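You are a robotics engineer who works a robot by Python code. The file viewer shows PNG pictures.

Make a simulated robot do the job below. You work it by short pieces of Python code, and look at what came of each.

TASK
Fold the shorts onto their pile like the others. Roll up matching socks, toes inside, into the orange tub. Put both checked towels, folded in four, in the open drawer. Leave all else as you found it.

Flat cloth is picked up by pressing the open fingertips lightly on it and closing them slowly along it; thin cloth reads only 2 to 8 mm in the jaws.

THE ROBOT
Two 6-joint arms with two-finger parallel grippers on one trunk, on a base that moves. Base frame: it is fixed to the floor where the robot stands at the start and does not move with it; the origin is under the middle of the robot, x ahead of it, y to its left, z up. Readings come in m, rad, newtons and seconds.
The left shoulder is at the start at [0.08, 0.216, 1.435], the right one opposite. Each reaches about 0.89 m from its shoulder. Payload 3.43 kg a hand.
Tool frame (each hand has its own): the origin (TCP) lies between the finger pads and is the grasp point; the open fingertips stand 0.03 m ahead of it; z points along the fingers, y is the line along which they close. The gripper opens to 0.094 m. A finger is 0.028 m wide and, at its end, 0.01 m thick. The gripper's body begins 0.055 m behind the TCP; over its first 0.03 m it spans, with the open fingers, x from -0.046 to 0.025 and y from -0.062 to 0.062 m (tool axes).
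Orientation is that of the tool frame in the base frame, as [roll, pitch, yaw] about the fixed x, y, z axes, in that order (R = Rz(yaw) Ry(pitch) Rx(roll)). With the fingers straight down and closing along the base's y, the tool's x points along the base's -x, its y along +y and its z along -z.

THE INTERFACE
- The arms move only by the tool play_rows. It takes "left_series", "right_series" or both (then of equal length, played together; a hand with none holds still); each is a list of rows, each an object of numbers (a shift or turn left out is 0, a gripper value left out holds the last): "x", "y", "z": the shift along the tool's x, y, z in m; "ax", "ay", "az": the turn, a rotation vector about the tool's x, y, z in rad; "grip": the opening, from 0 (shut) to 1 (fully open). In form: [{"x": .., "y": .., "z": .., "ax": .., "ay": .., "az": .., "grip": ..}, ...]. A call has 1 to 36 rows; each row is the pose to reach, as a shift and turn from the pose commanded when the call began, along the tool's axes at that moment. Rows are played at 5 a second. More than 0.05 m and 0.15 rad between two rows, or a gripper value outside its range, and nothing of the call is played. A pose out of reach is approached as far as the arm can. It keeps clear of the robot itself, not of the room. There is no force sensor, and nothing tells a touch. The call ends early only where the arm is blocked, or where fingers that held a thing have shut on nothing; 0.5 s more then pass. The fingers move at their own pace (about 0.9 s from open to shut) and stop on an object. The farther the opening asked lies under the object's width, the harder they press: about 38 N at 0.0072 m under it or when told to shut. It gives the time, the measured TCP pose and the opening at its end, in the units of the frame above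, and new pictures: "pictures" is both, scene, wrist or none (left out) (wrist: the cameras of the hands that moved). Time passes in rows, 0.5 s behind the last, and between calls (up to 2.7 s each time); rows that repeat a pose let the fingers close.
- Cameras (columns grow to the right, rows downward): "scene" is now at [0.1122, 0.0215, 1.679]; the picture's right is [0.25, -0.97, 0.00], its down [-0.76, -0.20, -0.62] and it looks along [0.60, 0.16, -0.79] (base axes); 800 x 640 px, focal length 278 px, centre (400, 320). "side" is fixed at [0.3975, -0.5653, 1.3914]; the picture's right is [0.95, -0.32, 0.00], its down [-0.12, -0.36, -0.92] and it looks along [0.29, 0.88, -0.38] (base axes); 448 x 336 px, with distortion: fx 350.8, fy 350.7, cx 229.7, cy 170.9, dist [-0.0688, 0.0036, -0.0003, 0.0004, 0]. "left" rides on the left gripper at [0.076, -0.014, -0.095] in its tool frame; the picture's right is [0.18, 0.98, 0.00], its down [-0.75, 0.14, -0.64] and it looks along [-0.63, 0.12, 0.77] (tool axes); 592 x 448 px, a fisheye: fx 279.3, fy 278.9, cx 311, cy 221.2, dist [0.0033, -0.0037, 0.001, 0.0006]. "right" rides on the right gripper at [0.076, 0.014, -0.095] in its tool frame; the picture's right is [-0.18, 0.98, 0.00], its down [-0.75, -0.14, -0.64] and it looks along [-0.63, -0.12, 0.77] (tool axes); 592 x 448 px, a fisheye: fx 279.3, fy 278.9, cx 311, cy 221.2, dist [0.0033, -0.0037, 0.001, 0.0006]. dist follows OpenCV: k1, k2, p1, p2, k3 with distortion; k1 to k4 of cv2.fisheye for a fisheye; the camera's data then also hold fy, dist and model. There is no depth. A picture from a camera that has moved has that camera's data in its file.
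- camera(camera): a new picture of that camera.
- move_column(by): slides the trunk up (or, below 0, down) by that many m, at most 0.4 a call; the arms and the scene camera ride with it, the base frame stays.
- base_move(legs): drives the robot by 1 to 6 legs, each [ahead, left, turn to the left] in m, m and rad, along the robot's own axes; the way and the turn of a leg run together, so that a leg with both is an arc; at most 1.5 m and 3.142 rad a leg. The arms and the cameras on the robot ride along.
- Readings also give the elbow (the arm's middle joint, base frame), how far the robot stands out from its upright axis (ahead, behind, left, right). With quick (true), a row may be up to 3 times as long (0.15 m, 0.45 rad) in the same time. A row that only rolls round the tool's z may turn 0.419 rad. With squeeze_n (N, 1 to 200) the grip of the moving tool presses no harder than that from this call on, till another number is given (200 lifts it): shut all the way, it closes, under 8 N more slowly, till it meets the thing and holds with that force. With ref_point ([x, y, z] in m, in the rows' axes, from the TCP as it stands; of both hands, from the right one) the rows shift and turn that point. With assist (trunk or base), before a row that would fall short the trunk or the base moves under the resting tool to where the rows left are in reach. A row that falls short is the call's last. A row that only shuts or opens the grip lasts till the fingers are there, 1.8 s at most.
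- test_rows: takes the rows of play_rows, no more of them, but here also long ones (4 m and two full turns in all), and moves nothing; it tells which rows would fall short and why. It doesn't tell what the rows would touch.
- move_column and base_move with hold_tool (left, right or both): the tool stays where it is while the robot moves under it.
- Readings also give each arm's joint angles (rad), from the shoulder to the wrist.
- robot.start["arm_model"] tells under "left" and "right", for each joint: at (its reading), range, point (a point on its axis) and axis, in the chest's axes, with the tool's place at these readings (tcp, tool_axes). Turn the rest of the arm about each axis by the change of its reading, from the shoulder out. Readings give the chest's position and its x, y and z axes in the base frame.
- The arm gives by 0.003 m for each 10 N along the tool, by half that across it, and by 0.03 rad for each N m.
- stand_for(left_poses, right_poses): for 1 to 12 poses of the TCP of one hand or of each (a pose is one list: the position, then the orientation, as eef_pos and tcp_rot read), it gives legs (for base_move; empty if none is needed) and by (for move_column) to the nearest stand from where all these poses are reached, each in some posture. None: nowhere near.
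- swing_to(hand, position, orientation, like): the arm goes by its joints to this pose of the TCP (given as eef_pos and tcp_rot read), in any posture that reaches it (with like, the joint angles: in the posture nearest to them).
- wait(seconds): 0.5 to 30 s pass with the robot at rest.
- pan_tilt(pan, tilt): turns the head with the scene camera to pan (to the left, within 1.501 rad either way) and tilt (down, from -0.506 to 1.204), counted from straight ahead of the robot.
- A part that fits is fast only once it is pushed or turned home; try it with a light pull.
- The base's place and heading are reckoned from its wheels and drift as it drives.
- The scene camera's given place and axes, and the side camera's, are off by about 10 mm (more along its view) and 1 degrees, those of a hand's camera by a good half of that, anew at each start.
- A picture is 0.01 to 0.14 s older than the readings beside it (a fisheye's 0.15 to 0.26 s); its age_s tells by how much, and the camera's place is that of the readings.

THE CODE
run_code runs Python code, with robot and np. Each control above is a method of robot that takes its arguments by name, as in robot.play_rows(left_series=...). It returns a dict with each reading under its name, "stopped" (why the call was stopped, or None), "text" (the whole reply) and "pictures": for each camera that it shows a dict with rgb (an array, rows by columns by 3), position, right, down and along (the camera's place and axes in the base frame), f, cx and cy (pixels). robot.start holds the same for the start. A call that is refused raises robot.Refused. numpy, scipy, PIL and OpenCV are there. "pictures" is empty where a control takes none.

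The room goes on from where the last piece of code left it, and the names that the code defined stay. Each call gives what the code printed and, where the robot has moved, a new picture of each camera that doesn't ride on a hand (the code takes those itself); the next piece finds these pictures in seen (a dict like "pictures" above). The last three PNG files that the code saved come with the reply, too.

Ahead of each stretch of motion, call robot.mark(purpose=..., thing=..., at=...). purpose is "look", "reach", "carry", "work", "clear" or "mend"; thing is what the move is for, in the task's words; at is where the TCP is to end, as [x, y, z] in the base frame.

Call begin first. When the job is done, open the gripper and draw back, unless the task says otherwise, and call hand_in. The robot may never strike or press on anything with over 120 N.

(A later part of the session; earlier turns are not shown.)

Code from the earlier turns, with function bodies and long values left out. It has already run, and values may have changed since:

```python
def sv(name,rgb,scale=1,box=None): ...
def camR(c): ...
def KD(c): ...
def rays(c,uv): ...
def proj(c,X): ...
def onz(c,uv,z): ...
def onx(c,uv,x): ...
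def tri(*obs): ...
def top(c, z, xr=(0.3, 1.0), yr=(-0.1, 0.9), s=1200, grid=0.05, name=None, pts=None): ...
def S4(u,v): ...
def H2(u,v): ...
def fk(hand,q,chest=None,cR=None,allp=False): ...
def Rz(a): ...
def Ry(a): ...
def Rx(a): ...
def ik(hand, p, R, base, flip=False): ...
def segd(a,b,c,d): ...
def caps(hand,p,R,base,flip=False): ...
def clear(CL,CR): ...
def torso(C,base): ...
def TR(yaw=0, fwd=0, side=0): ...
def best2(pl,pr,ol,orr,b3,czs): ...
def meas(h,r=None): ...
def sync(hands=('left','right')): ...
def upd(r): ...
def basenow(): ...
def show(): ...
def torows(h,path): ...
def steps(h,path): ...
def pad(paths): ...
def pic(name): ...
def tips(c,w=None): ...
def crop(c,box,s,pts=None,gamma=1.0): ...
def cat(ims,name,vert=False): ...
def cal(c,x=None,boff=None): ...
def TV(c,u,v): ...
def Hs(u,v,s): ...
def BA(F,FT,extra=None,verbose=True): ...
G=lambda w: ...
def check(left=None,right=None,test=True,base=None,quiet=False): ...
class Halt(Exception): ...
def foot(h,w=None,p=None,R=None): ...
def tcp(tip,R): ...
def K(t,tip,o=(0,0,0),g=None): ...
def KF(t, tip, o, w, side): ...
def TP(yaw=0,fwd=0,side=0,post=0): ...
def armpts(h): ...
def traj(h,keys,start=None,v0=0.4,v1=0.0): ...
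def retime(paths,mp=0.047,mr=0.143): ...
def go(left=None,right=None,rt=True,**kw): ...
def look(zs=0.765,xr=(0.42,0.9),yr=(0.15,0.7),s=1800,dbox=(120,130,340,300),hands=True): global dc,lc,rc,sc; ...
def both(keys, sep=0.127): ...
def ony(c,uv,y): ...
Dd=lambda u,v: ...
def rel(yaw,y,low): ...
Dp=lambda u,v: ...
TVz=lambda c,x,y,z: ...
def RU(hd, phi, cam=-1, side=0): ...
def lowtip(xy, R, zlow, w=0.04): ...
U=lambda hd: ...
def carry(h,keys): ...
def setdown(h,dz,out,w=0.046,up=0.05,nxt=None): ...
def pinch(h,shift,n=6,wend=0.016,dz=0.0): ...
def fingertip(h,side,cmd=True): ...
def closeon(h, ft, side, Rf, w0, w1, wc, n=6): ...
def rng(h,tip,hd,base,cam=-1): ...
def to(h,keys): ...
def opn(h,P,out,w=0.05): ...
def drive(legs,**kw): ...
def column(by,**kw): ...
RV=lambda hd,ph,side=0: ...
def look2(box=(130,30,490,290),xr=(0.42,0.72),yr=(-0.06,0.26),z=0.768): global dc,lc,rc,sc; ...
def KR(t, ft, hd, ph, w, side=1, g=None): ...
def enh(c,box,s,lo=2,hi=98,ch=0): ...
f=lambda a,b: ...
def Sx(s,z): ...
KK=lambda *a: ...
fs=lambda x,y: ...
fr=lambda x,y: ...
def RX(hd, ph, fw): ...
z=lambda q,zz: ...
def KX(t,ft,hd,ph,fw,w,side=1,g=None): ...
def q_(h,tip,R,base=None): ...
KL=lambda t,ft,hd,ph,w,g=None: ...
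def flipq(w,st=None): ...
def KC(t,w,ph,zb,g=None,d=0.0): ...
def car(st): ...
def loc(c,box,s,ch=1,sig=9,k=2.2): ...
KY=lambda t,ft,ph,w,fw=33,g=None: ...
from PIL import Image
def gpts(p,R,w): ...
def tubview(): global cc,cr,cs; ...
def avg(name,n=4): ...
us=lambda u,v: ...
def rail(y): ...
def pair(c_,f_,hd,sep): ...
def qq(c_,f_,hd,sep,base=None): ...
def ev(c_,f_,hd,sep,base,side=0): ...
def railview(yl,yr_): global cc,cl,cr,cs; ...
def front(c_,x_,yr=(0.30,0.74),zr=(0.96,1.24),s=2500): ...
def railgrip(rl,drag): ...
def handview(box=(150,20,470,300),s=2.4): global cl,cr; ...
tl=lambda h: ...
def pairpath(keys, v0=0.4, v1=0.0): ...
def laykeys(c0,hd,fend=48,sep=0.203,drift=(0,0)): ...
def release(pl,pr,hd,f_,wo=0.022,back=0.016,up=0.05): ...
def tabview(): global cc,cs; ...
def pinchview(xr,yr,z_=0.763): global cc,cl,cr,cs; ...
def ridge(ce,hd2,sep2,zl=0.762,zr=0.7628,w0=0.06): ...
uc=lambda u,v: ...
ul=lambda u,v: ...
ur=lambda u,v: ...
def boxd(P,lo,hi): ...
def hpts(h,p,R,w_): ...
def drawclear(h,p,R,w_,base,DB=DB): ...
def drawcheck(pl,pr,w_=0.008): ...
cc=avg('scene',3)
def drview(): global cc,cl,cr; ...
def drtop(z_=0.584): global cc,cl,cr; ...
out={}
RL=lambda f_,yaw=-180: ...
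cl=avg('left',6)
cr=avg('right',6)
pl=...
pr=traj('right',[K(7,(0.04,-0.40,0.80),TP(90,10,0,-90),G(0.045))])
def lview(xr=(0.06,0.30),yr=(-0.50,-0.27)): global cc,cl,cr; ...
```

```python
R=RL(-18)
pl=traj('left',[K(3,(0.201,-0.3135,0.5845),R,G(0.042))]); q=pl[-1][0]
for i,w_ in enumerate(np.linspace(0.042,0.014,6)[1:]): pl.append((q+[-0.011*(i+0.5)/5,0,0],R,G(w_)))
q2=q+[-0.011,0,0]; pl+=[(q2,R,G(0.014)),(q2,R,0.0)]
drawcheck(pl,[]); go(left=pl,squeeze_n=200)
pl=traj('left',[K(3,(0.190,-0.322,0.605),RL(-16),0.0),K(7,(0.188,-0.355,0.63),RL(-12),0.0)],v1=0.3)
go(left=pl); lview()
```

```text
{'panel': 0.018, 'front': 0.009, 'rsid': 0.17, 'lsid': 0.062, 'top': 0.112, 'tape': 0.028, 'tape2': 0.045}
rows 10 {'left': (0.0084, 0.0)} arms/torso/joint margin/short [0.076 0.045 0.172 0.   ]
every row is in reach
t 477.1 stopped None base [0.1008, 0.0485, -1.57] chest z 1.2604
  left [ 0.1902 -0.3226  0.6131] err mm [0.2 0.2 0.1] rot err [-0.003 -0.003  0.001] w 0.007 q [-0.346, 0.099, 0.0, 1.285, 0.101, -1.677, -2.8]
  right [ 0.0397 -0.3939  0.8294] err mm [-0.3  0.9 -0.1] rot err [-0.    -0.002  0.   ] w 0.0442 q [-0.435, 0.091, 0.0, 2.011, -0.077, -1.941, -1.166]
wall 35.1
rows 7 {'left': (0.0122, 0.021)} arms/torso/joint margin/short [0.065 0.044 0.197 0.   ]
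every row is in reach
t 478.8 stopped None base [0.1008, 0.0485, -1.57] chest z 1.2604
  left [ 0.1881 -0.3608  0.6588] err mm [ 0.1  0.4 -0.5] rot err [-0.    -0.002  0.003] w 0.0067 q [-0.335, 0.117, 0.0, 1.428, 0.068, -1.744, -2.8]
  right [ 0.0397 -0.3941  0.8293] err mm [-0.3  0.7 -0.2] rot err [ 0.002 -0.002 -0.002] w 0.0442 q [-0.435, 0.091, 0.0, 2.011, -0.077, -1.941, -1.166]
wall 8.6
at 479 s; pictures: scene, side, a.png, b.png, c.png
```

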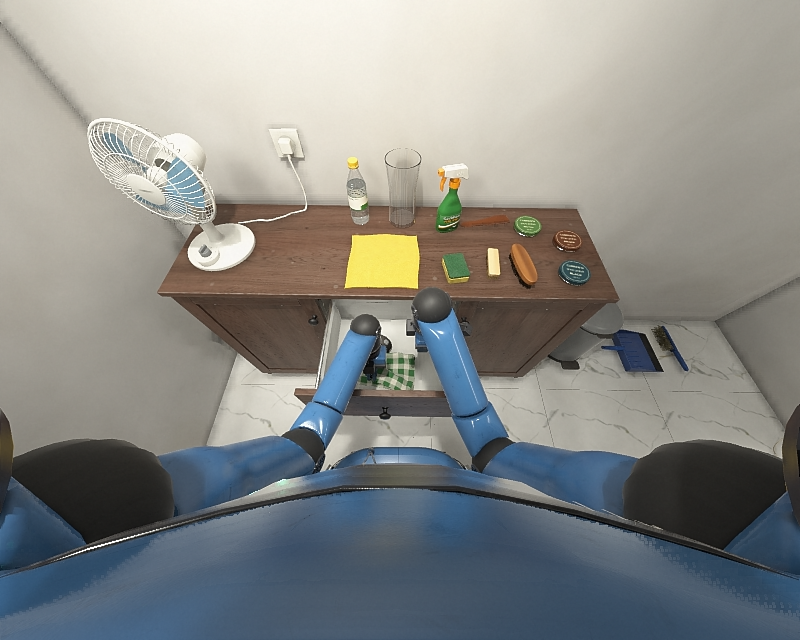

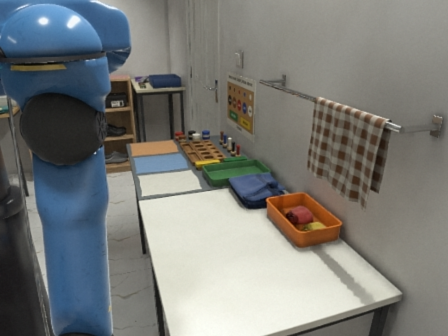

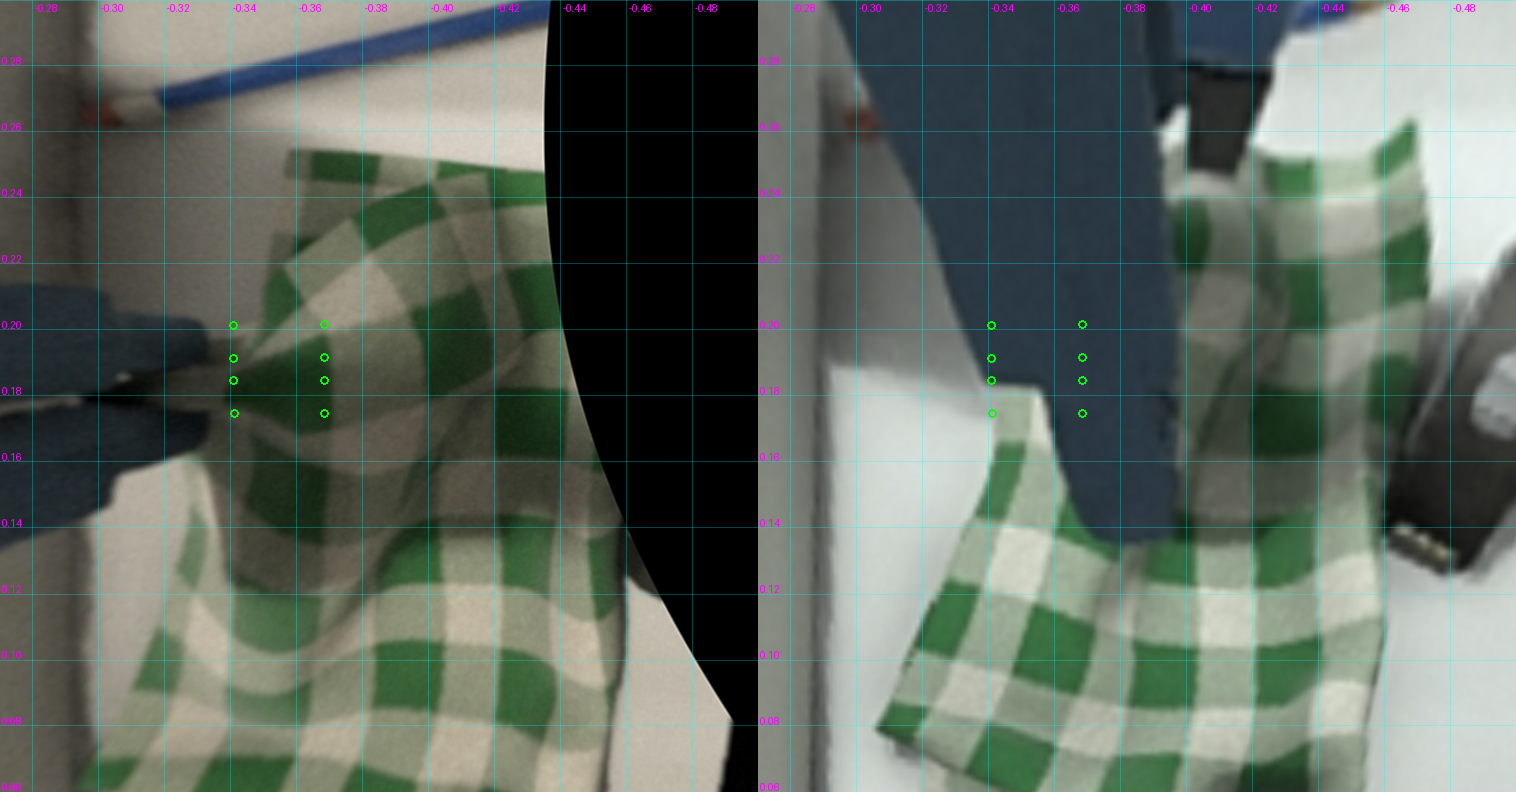

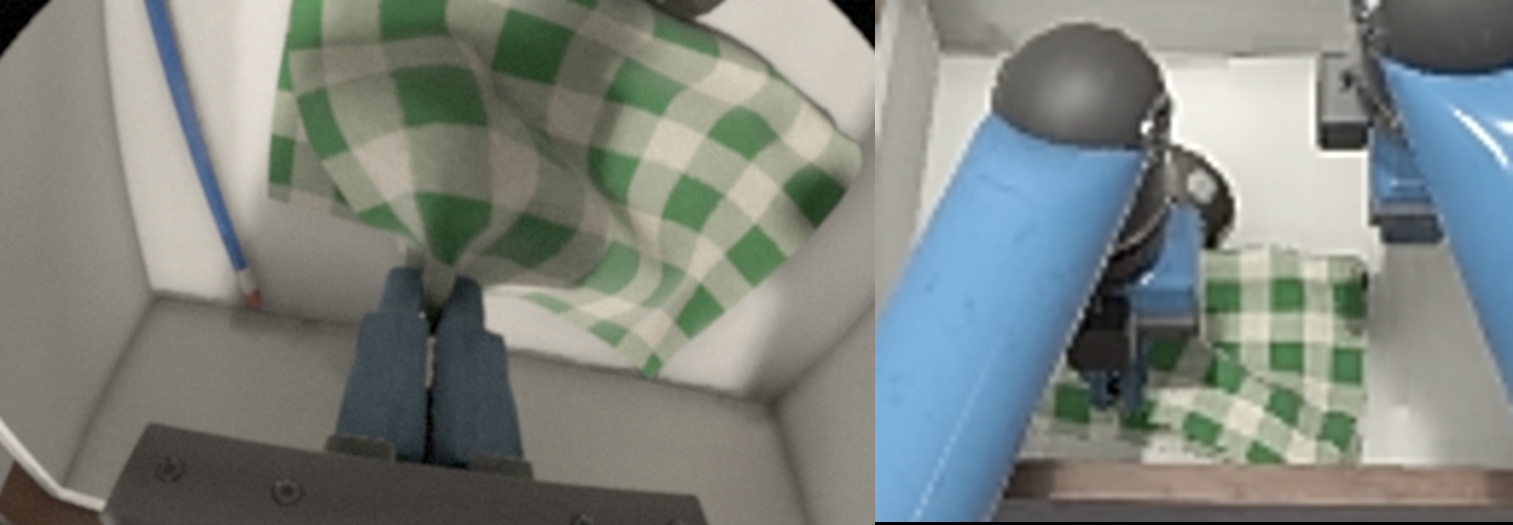

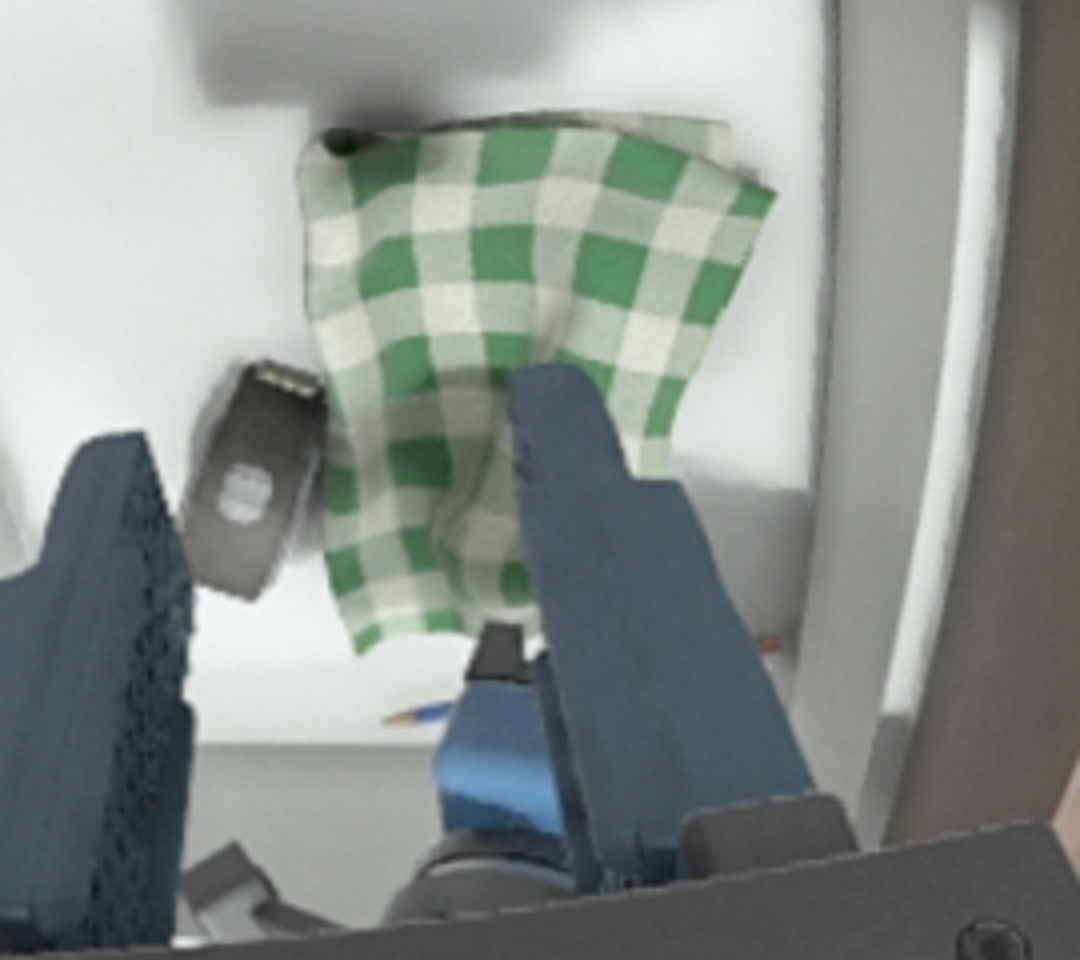

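```python
pl=traj('left',[K(4,(0.183,-0.378,0.668),RL(-7),0.0),K(7,(0.180,-0.402,0.678),RL(-3),0.0)],v0=0.6)
drawcheck(pl,[]); go(left=pl); lview()
```

```text
{'panel': 0.058, 'front': 0.058, 'rsid': 0.165, 'lsid': 0.076, 'top': 0.042, 'tape': 0.053, 'tape2': 0.071}
rows 7 {'left': (0.0123, 0.029)} arms/torso/joint margin/short [0.044 0.048 0.201 0.   ]
every row is in reach
t 480.7 stopped None base [0.1008, 0.0485, -1.57] chest z 1.2604
  left [ 0.1802 -0.4036  0.7072] err mm [ 0.2 -0.  -0.8] rot err [ 0.004 -0.002  0.004] w 0.0067 q [-0.344, 0.147, 0.0, 1.555, 0.017, -1.754, -2.794]
  right [ 0.0397 -0.394   0.8293] err mm [-0.3  0.8 -0.2] rot err [ 0.002 -0.002  0.   ] w 0.0442 q [-0.435, 0.091, 0.0, 2.011, -0.077, -1.941, -1.166]
wall 7.5
at 481 s; pictures: scene, side, a.png, b.png, c.png
```

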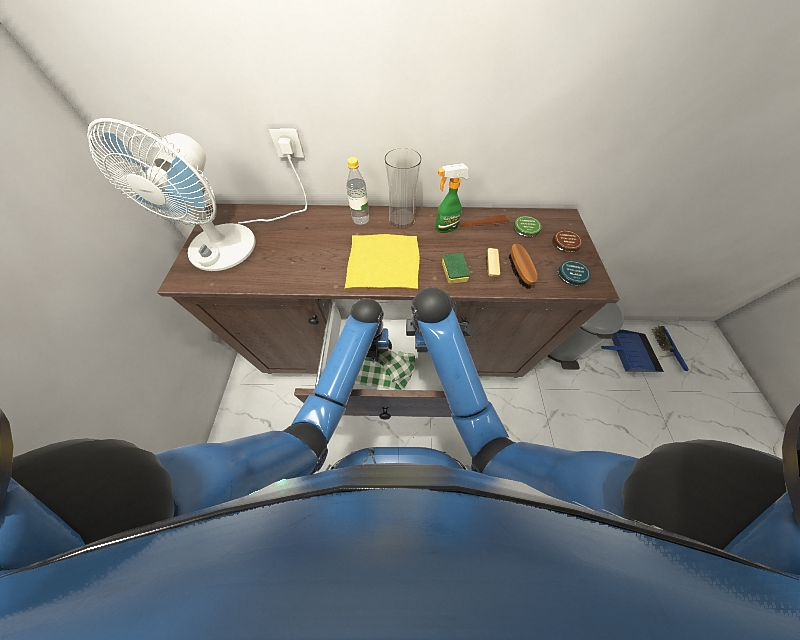

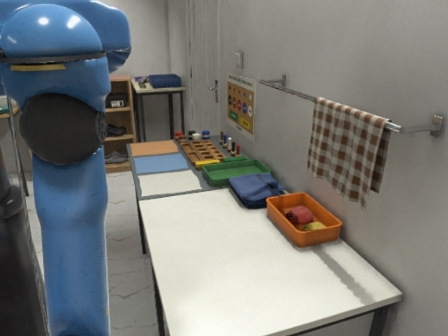

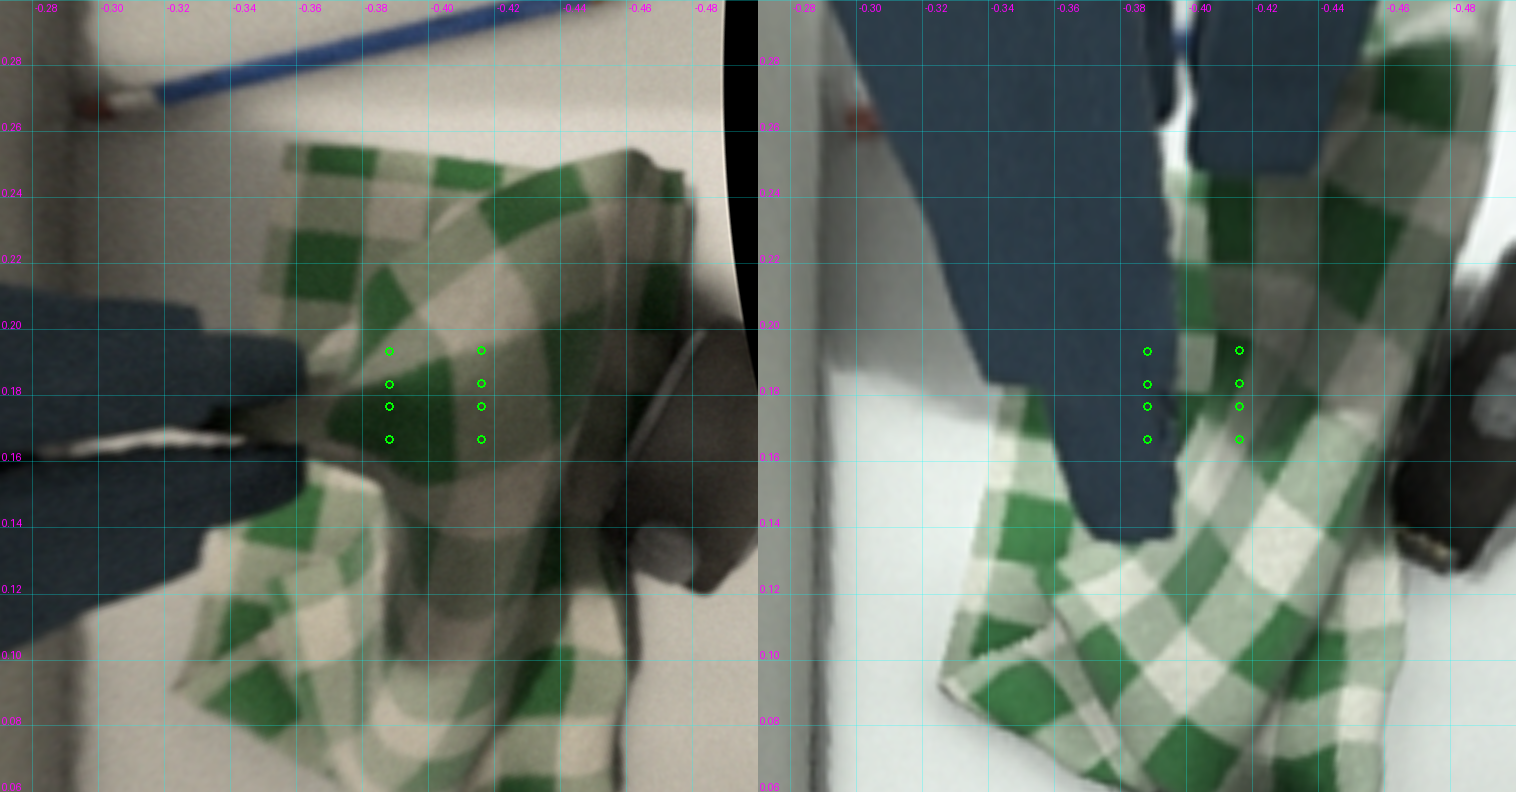

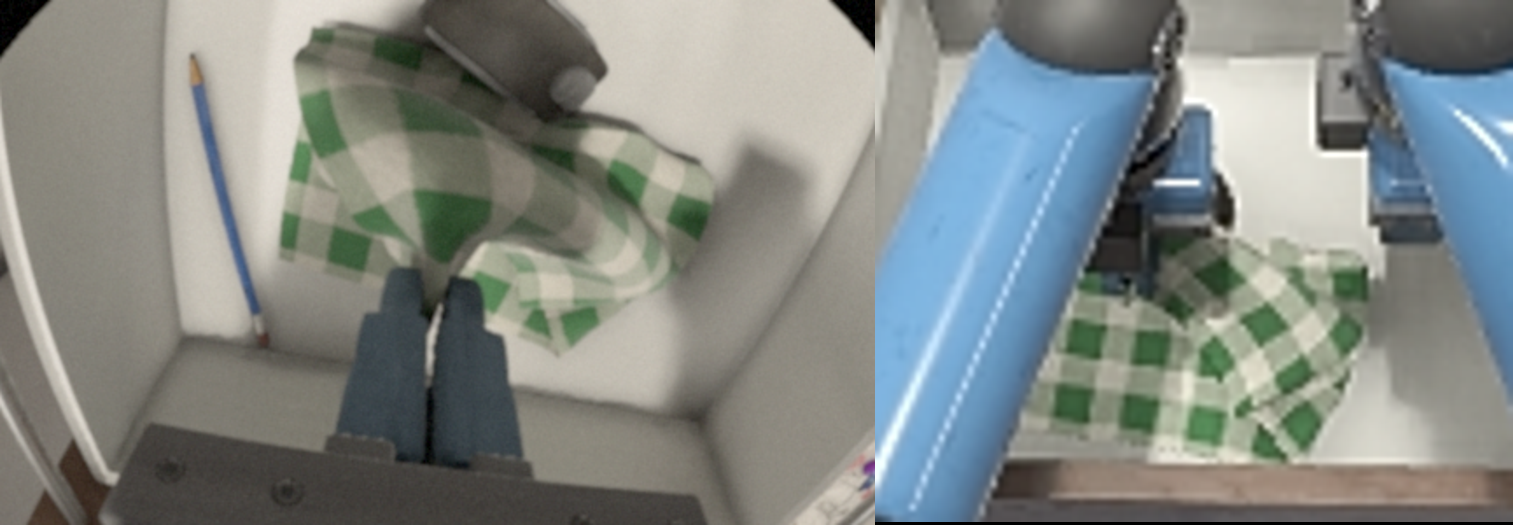

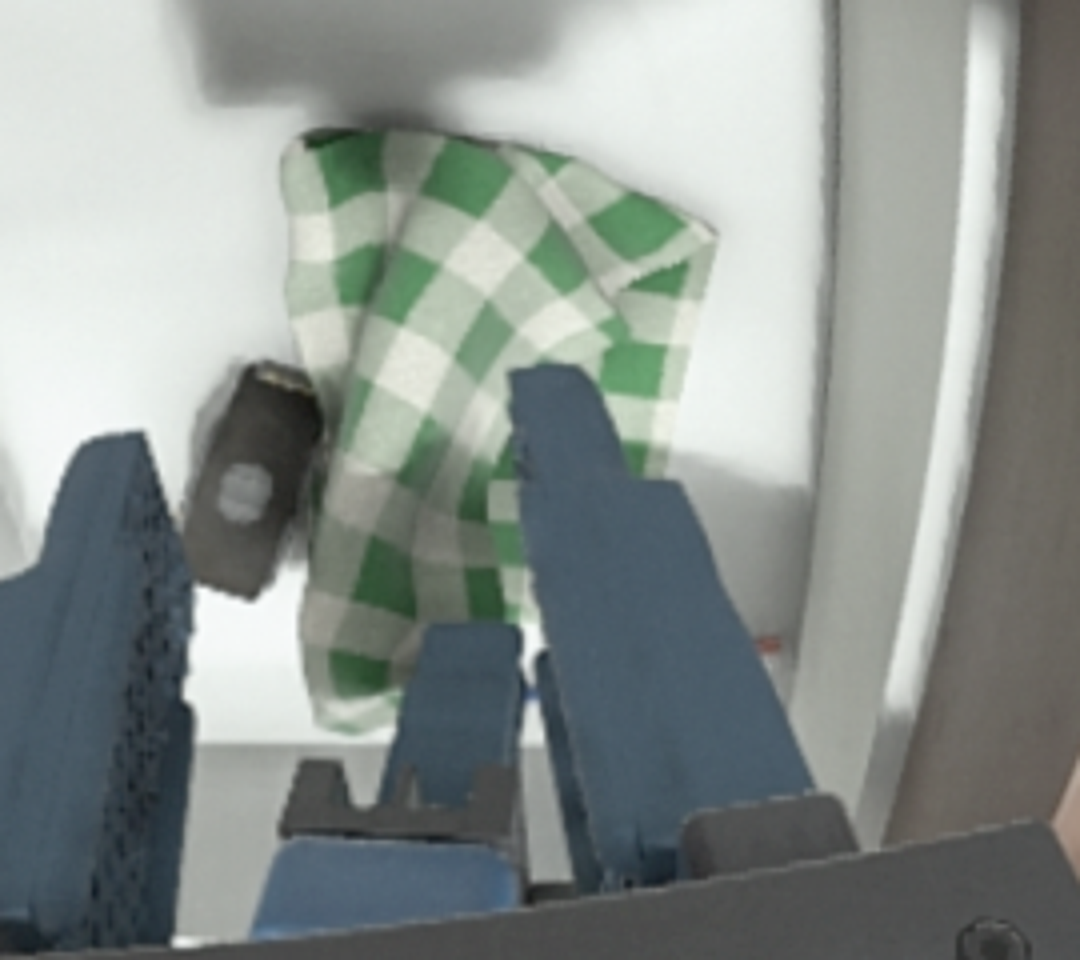

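```python
cl=avg('left',6); cr=avg('right',6); cc=avg('scene',6)
cat([crop(cr,(320,80,430,190),7,None,0.9),loc(cr,(320,80,430,190),7,sig=12)],'a.png')
cat([crop(cl,(320,90,480,215),4.8,None,0.8),crop(cc,(375,345,425,395),12,None,0.9)],'b.png')
```

```text
at 481 s; pictures: a.png, b.png
```

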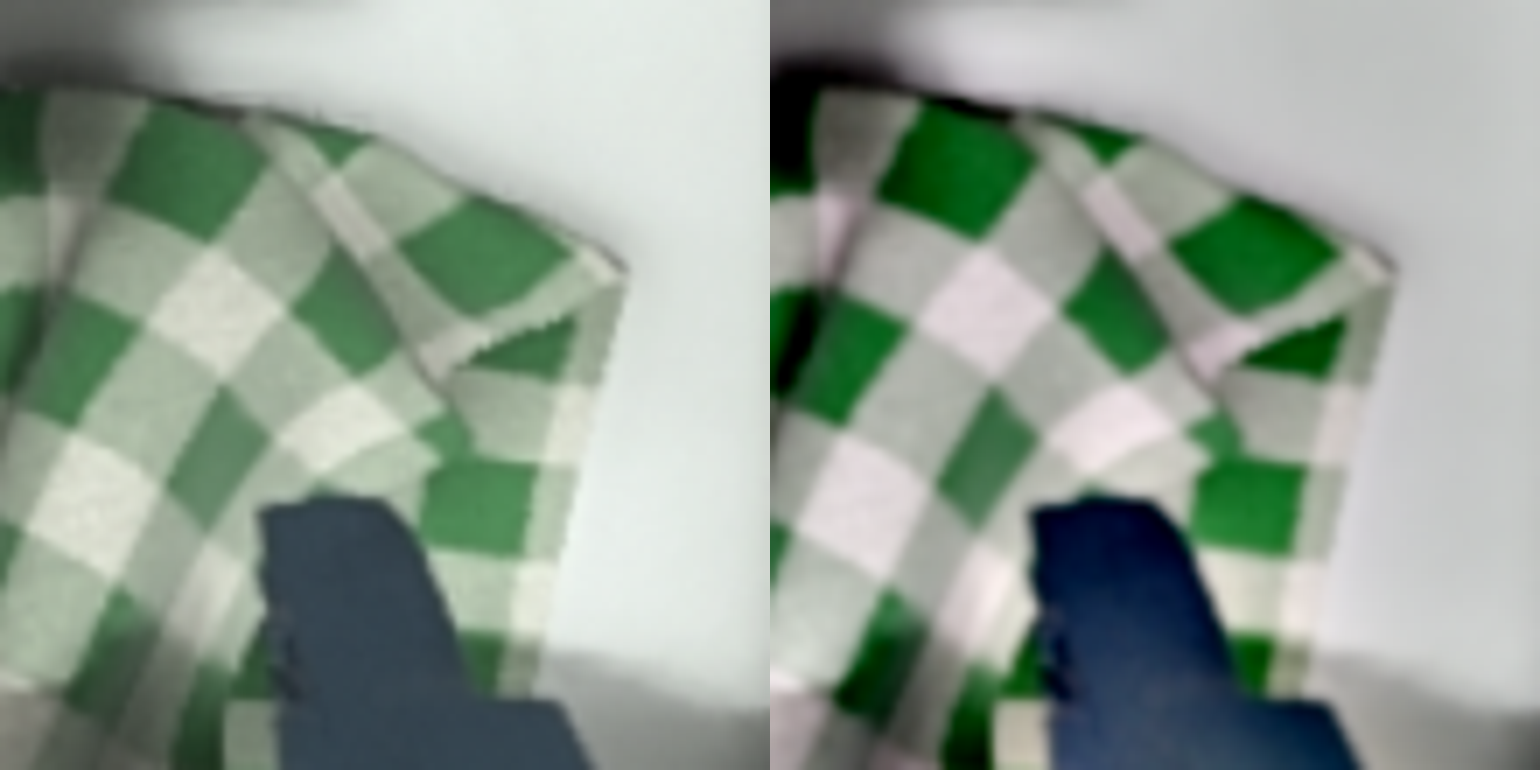

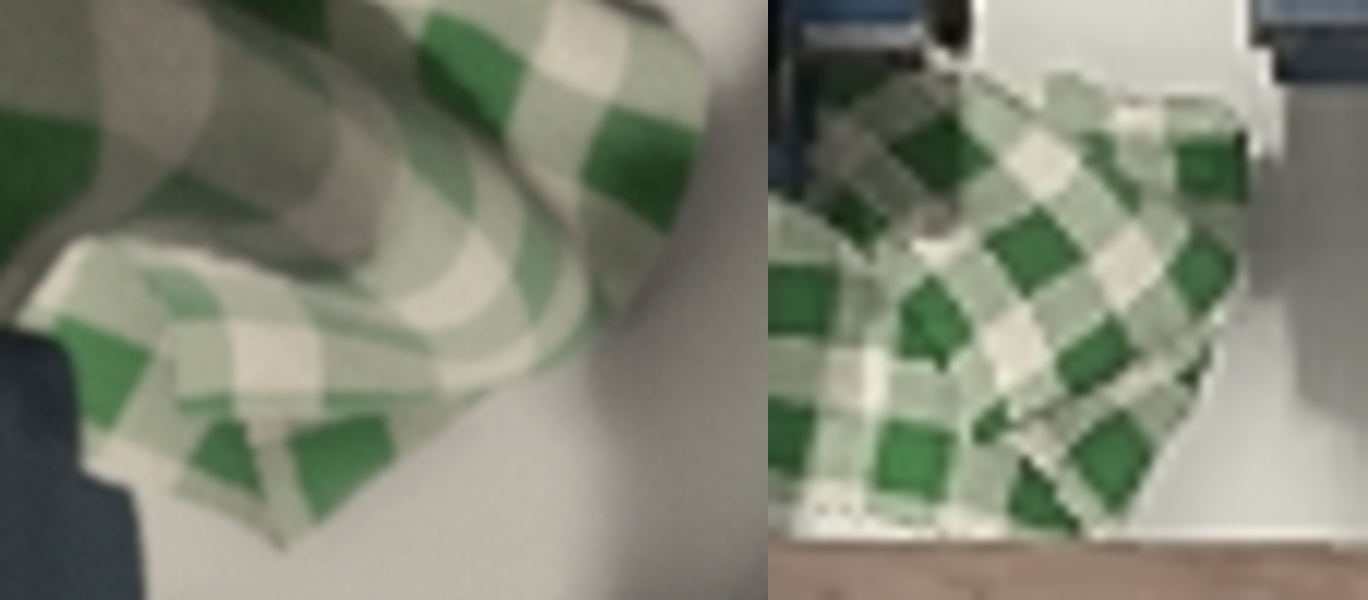

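```python
pl=traj('left',[K(3,(0.180,-0.418,0.664),RL(-2),0.0),K(7,(0.178,-0.385,0.630),RL(-8),0.0),K(11,(0.178,-0.348,0.600),RL(-15),0.0)],v0=0.6)
drawcheck(pl,[]); go(left=pl); lview(xr=(0.03,0.27))
```

```text
{'panel': 0.038, 'front': 0.039, 'rsid': 0.158, 'lsid': 0.084, 'top': 0.029, 'tape': 0.031, 'tape2': 0.045}
rows 11 {'left': (0.0149, 0.04)} arms/torso/joint margin/short [0.046 0.055 0.194 0.   ]
every row is in reach
t 483.4 stopped None base [0.1008, 0.0485, -1.57] chest z 1.2604
  left [ 0.1778 -0.355   0.6283] err mm [-0.2  0.8 -0.7] rot err [-0.002 -0.003 -0.001] w 0.0067 q [-0.356, 0.161, 0.0, 1.267, 0.087, -1.672, -2.789]
  right [ 0.0397 -0.394   0.8293] err mm [-0.3  0.8 -0.2] rot err [ 0.002 -0.002 -0.002] w 0.0442 q [-0.435, 0.091, 0.0, 2.011, -0.077, -1.941, -1.166]
wall 11.9
at 483 s; pictures: scene, side, a.png, b.png, c.png
```

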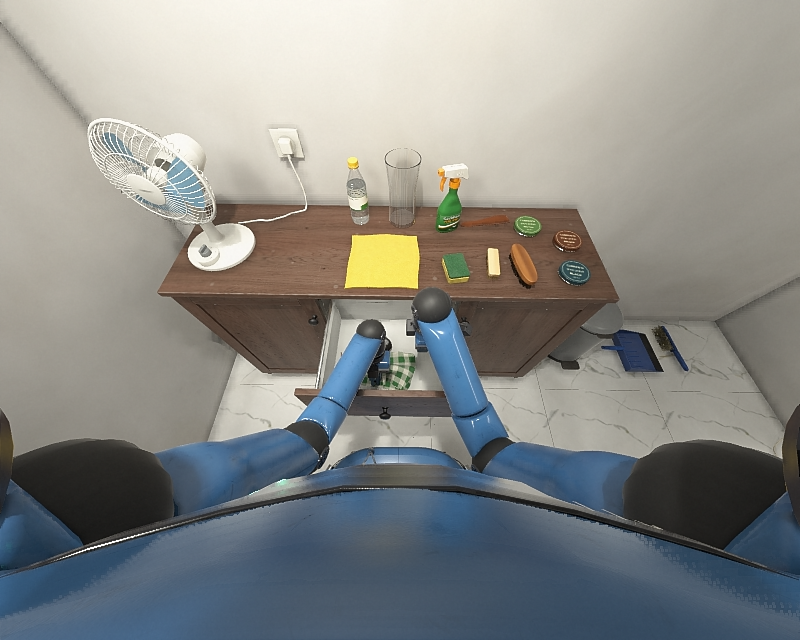

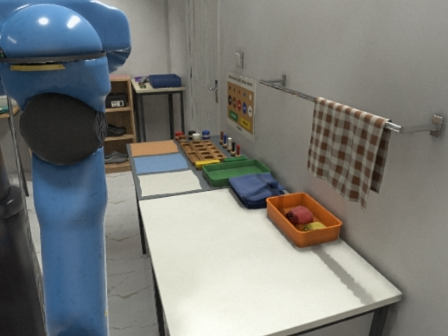

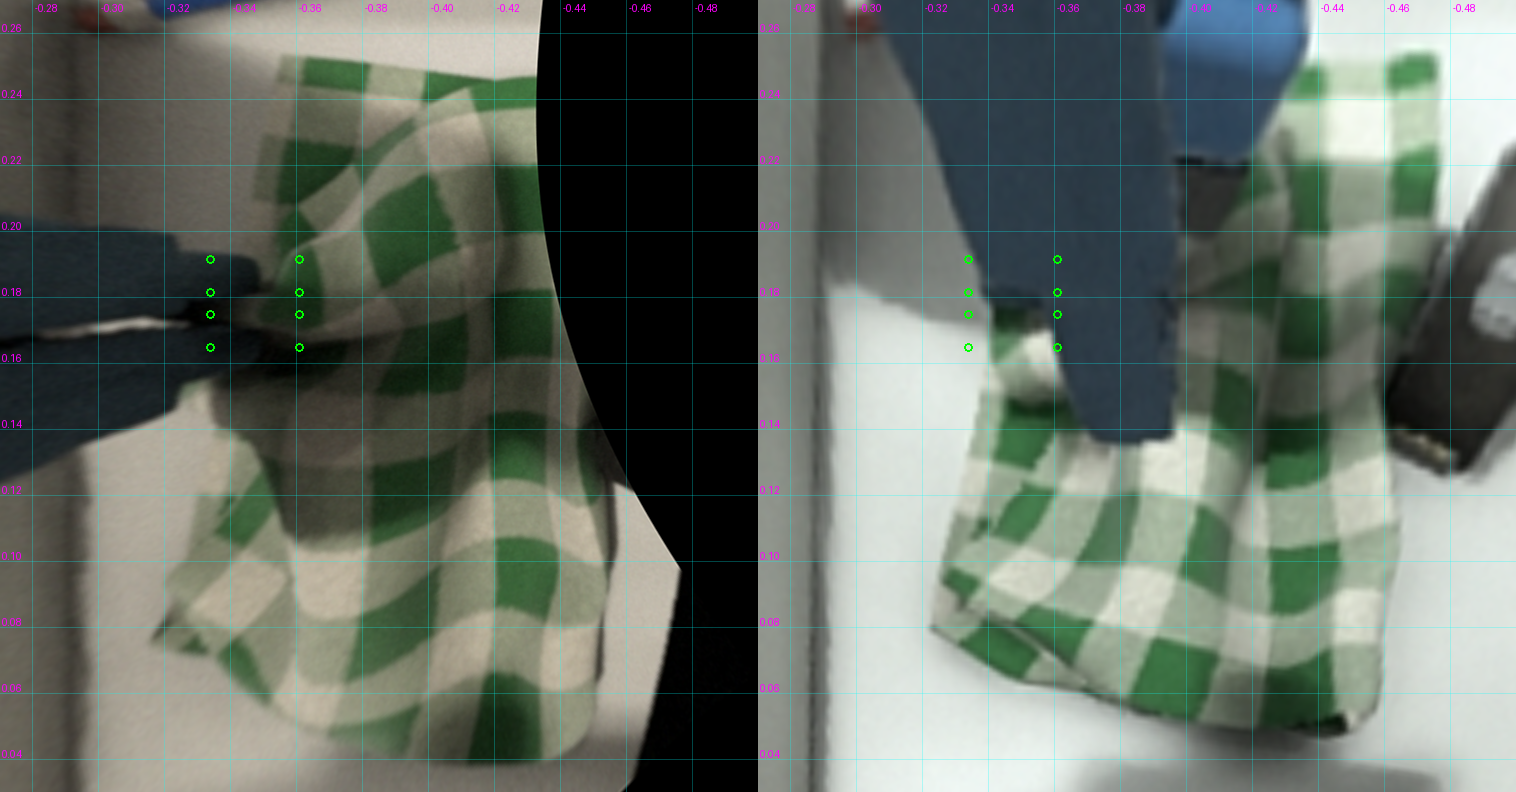

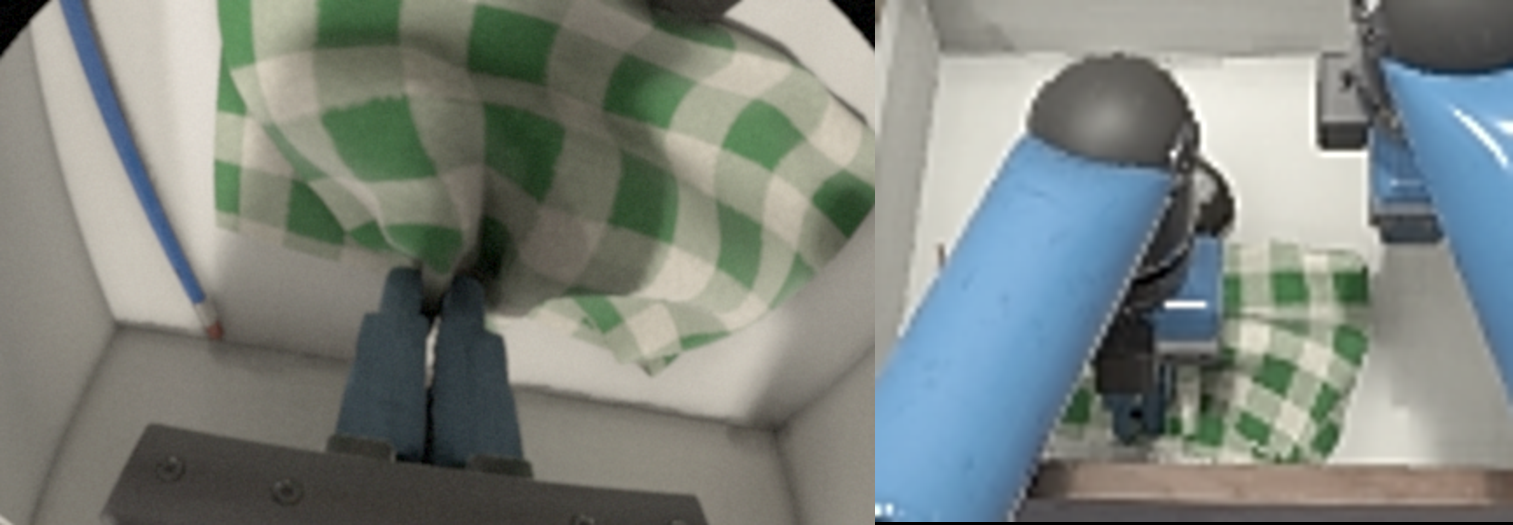

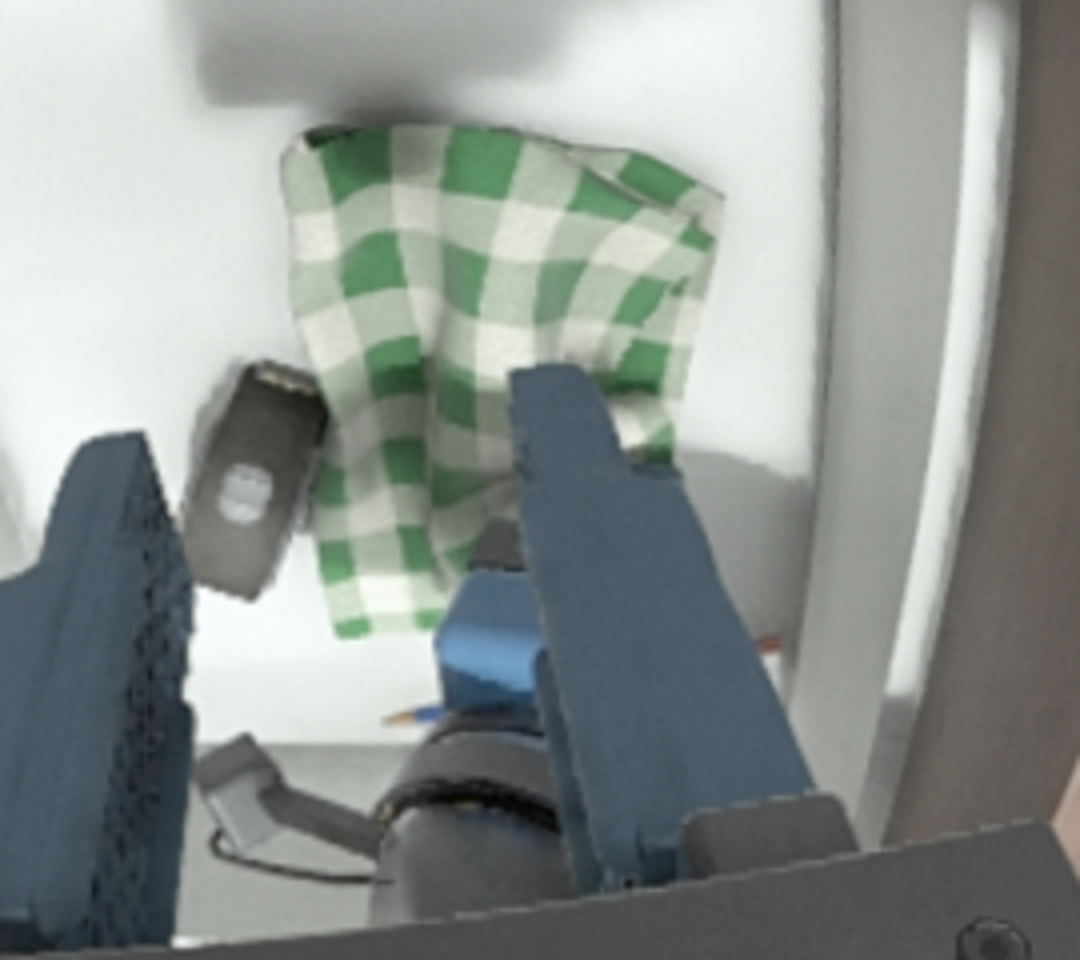

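```python
pl=traj('left',[K(4,(0.178,-0.385,0.68),RL(-4),0.0),K(9,(0.172,-0.385,0.80),RL(14),0.0),K(14,(0.17,-0.395,0.93),RL(40),0.0),K(19,(0.17,-0.42,1.035),RL(58),0.0)])
drawcheck(pl,[]); check(left=pl)
for i in range(0,19,3): print(q_('left',pl[i][0]+0.03*pl[i][1][:,2],pl[i][1]))
```

```text
{'panel': 0.047, 'front': 0.047, 'rsid': 0.158, 'lsid': 0.085, 'top': 0.053, 'tape': 0.061, 'tape2': 0.061}
rows 19 {'left': (0.0264, 0.099)} arms/torso/joint margin/short [ 0.002  0.022 -0.019  0.   ]
left hand would fall short: row 18, 19 (row 18: joint 3 at its end (1 is at the shoulder); short by 0.018 m and 0.052 rad; the last pose is in reach with the trunk moved by 0.05 m; with assist the robot looks for a place from which the rows are in reach)
(array([-0.35,  0.16,  0.  ,  1.32,  0.08, -1.69, -2.79]), 0.0, 0.21, 0.054)
(array([-0.36,  0.11,  0.  ,  1.6 ,  0.02, -1.78, -2.78]), 0.0, 0.22, 0.047)
(array([-0.41,  0.04,  0.  ,  1.91, -0.04, -1.85, -2.75]), 0.0, 0.15, 0.034)
(array([-0.48, -0.01,  0.  ,  2.18, -0.16, -1.88, -2.73]), 0.0, 0.13, 0.028)
(array([-0.57, -0.04,  0.  ,  2.4 , -0.33, -1.81, -2.74]), 0.0, 0.16, 0.025)
(array([-0.64, -0.01,  0.  ,  2.54, -0.48, -1.75, -2.78]), 0.0, 0.03, 0.023)
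(array([-0.66,  0.05,  0.  ,  2.58, -0.55, -1.7 , -2.84]), 0.0, -0.02, 0.022)
at 483 s; pictures: scene, side
```

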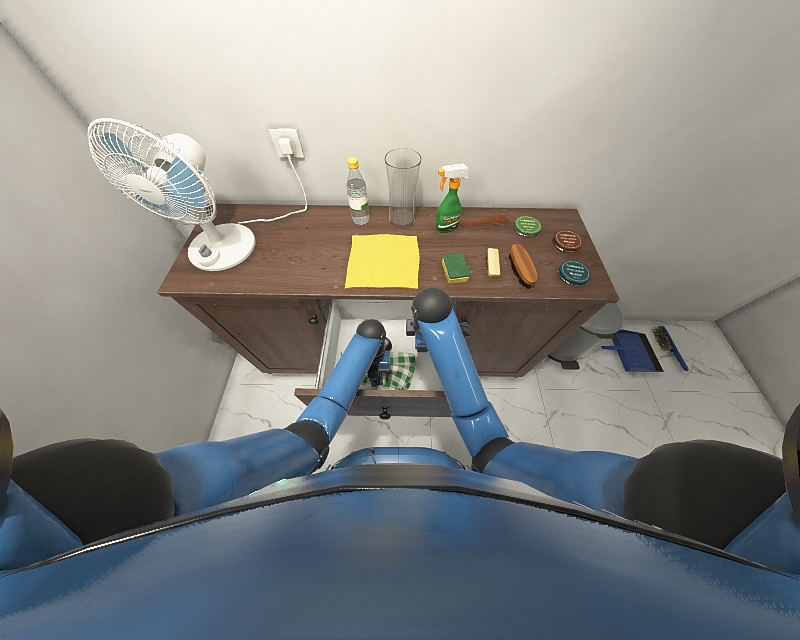

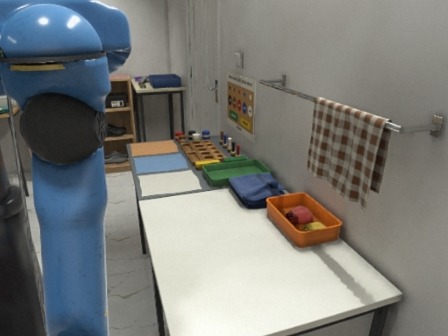

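```python
robot.mark(purpose="mend",thing="green checked towel",at=[0.17,-0.425,1.12])
pl=traj('left',[K(4,(0.178,-0.385,0.68),RL(-4),0.0),K(9,(0.172,-0.39,0.80),RL(14),0.0),K(14,(0.17,-0.41,0.92),RL(38),0.0),K(18,(0.17,-0.445,1.0),RL(52),0.0)])
pr=traj('right',[K(10,(-0.04,-0.42,0.87),TP(90,32,0,-90),G(0.05))])
drawcheck(pl,pr); go(pl,pr); column(0.10)
cl=pic('left'); cr=pic('right'); cc=pic('scene')
cat([crop(cl,(0,0,592,448),1.3,None,0.7),crop(cr,(0,0,592,448),1.3,None,0.7)],'a.png'); crop(cc,(290,240,490,420),5,None,0.8).save('b.png')
```

```text
{'panel': 0.047, 'front': 0.047, 'rsid': 0.097, 'lsid': 0.085, 'top': 0.053, 'tape': 0.061, 'tape2': 0.061}
rows 18 {'left': (0.0264, 0.09), 'right': (0.0146, 0.054)} arms/torso/joint margin/short [0.069 0.025 0.077 0.   ]
every row is in reach
t 487.4 stopped None base [0.1008, 0.0485, -1.57] chest z 1.2604
  left [ 0.1705 -0.421   1.0182] err mm [ 0.5  0.4 -0.3] rot err [-0.003 -0.001  0.001] w 0.0065 q [-0.571, 0.075, 0.0, 2.471, -0.445, -1.707, -2.833]
  right [-0.0399 -0.4034  0.8952] err mm [ 0.1  0.7 -0.2] rot err [ 0.005 -0.003 -0.006] w 0.0503 q [-0.271, -0.082, 0.0, 2.344, -0.143, -1.723, -1.353]
wall 17.6
[] None
t 489.2 stopped None base [0.1008, 0.0485, -1.57] chest z 1.3605
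  left [ 0.1703 -0.4207  1.1172] err mm [0. 0. 0.] rot err [0. 0. 0.] w 0.0065 q [-0.572, 0.072, 0.0, 2.47, -0.445, -1.703, -2.829]
  right [-0.0399 -0.4035  0.9952] err mm [0. 0. 0.] rot err [0. 0. 0.] w 0.0503 q [-0.271, -0.082, 0.0, 2.342, -0.143, -1.721, -1.353]
at 489 s; pictures: scene, side, a.png, b.png
```

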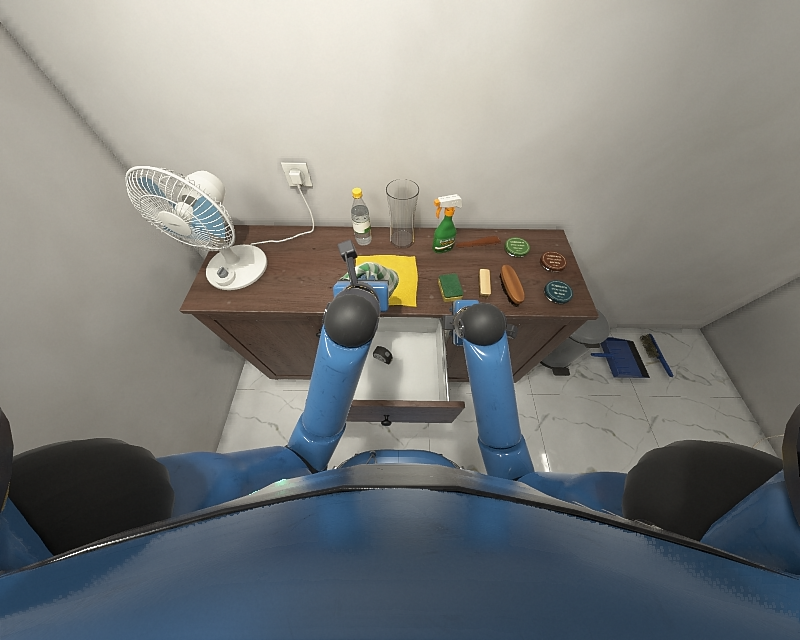

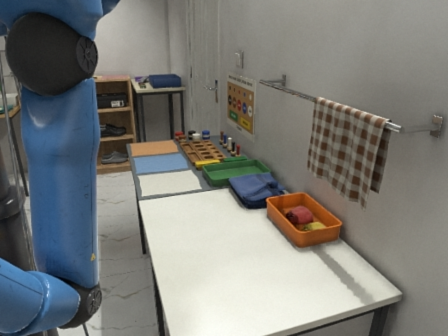

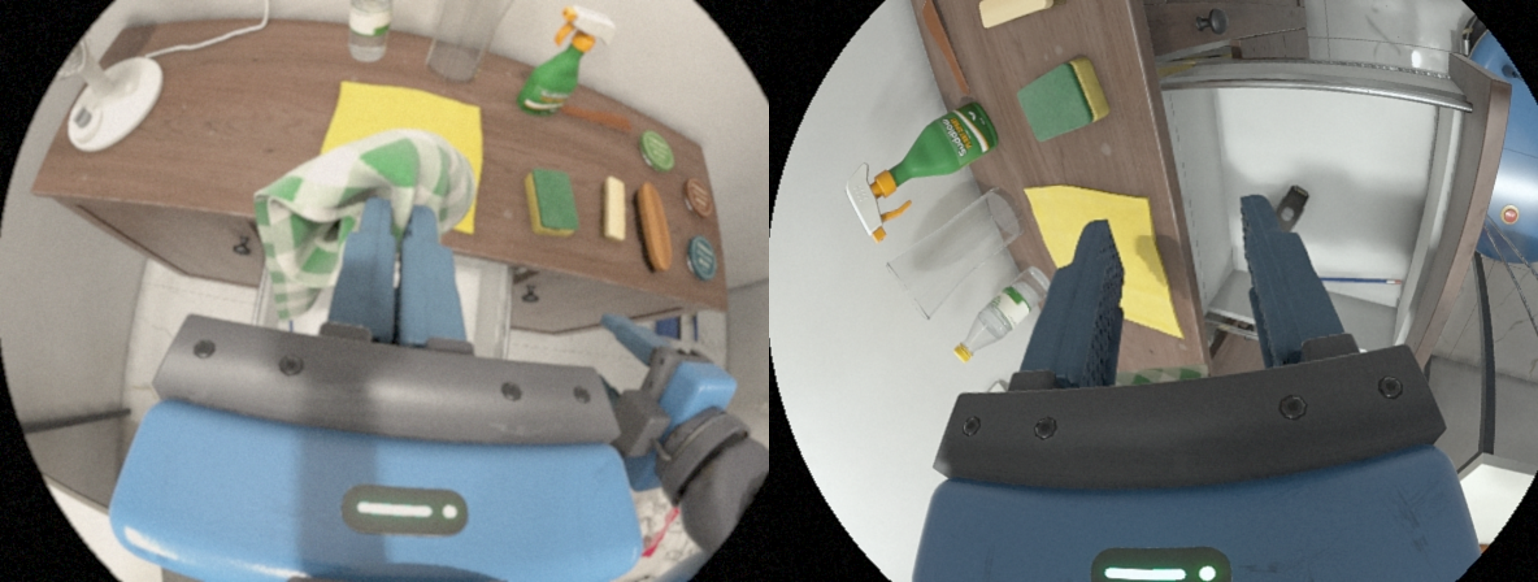

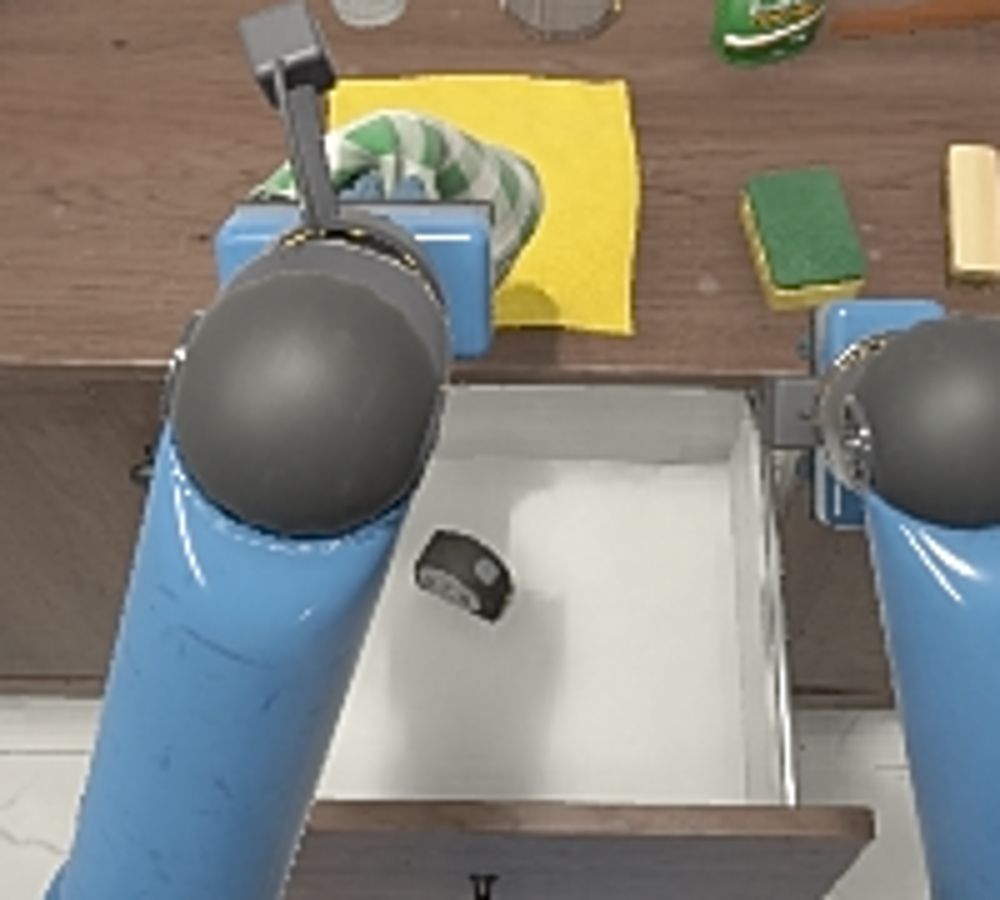

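```python
robot.mark(purpose="mend",thing="green checked towel",at=[0.575,0.285,1.117])
drive([[-0.09,0,0],[-0.0575,0.0635,1.57]])
cl=avg('left',2); cr=avg('right',2); cc=avg('scene',2); cs=avg('side',4)
cat([crop(cl,(0,0,592,448),1.3,None,0.7),crop(cr,(0,0,592,448),1.3,None,0.7)],'a.png'); crop(cs,(80,60,280,280),5,None,0.8).save('b.png')
```

```text
[] None
t 494.5 stopped None base [0.1033, 0.2161, 0.041] chest z 1.3605
  left [0.5726 0.3054 1.1171] err mm [0. 0. 0.] rot err [0. 0. 0.] w 0.0045 q [-0.571, 0.072, 0.0, 2.471, -0.442, -1.703, -2.831]
  right [0.5644 0.0942 0.9953] err mm [0. 0. 0.] rot err [0. 0. 0.] w 0.0503 q [-0.269, -0.082, 0.0, 2.342, -0.143, -1.723, -1.354]
at 495 s; pictures: scene, side, a.png, b.png
```

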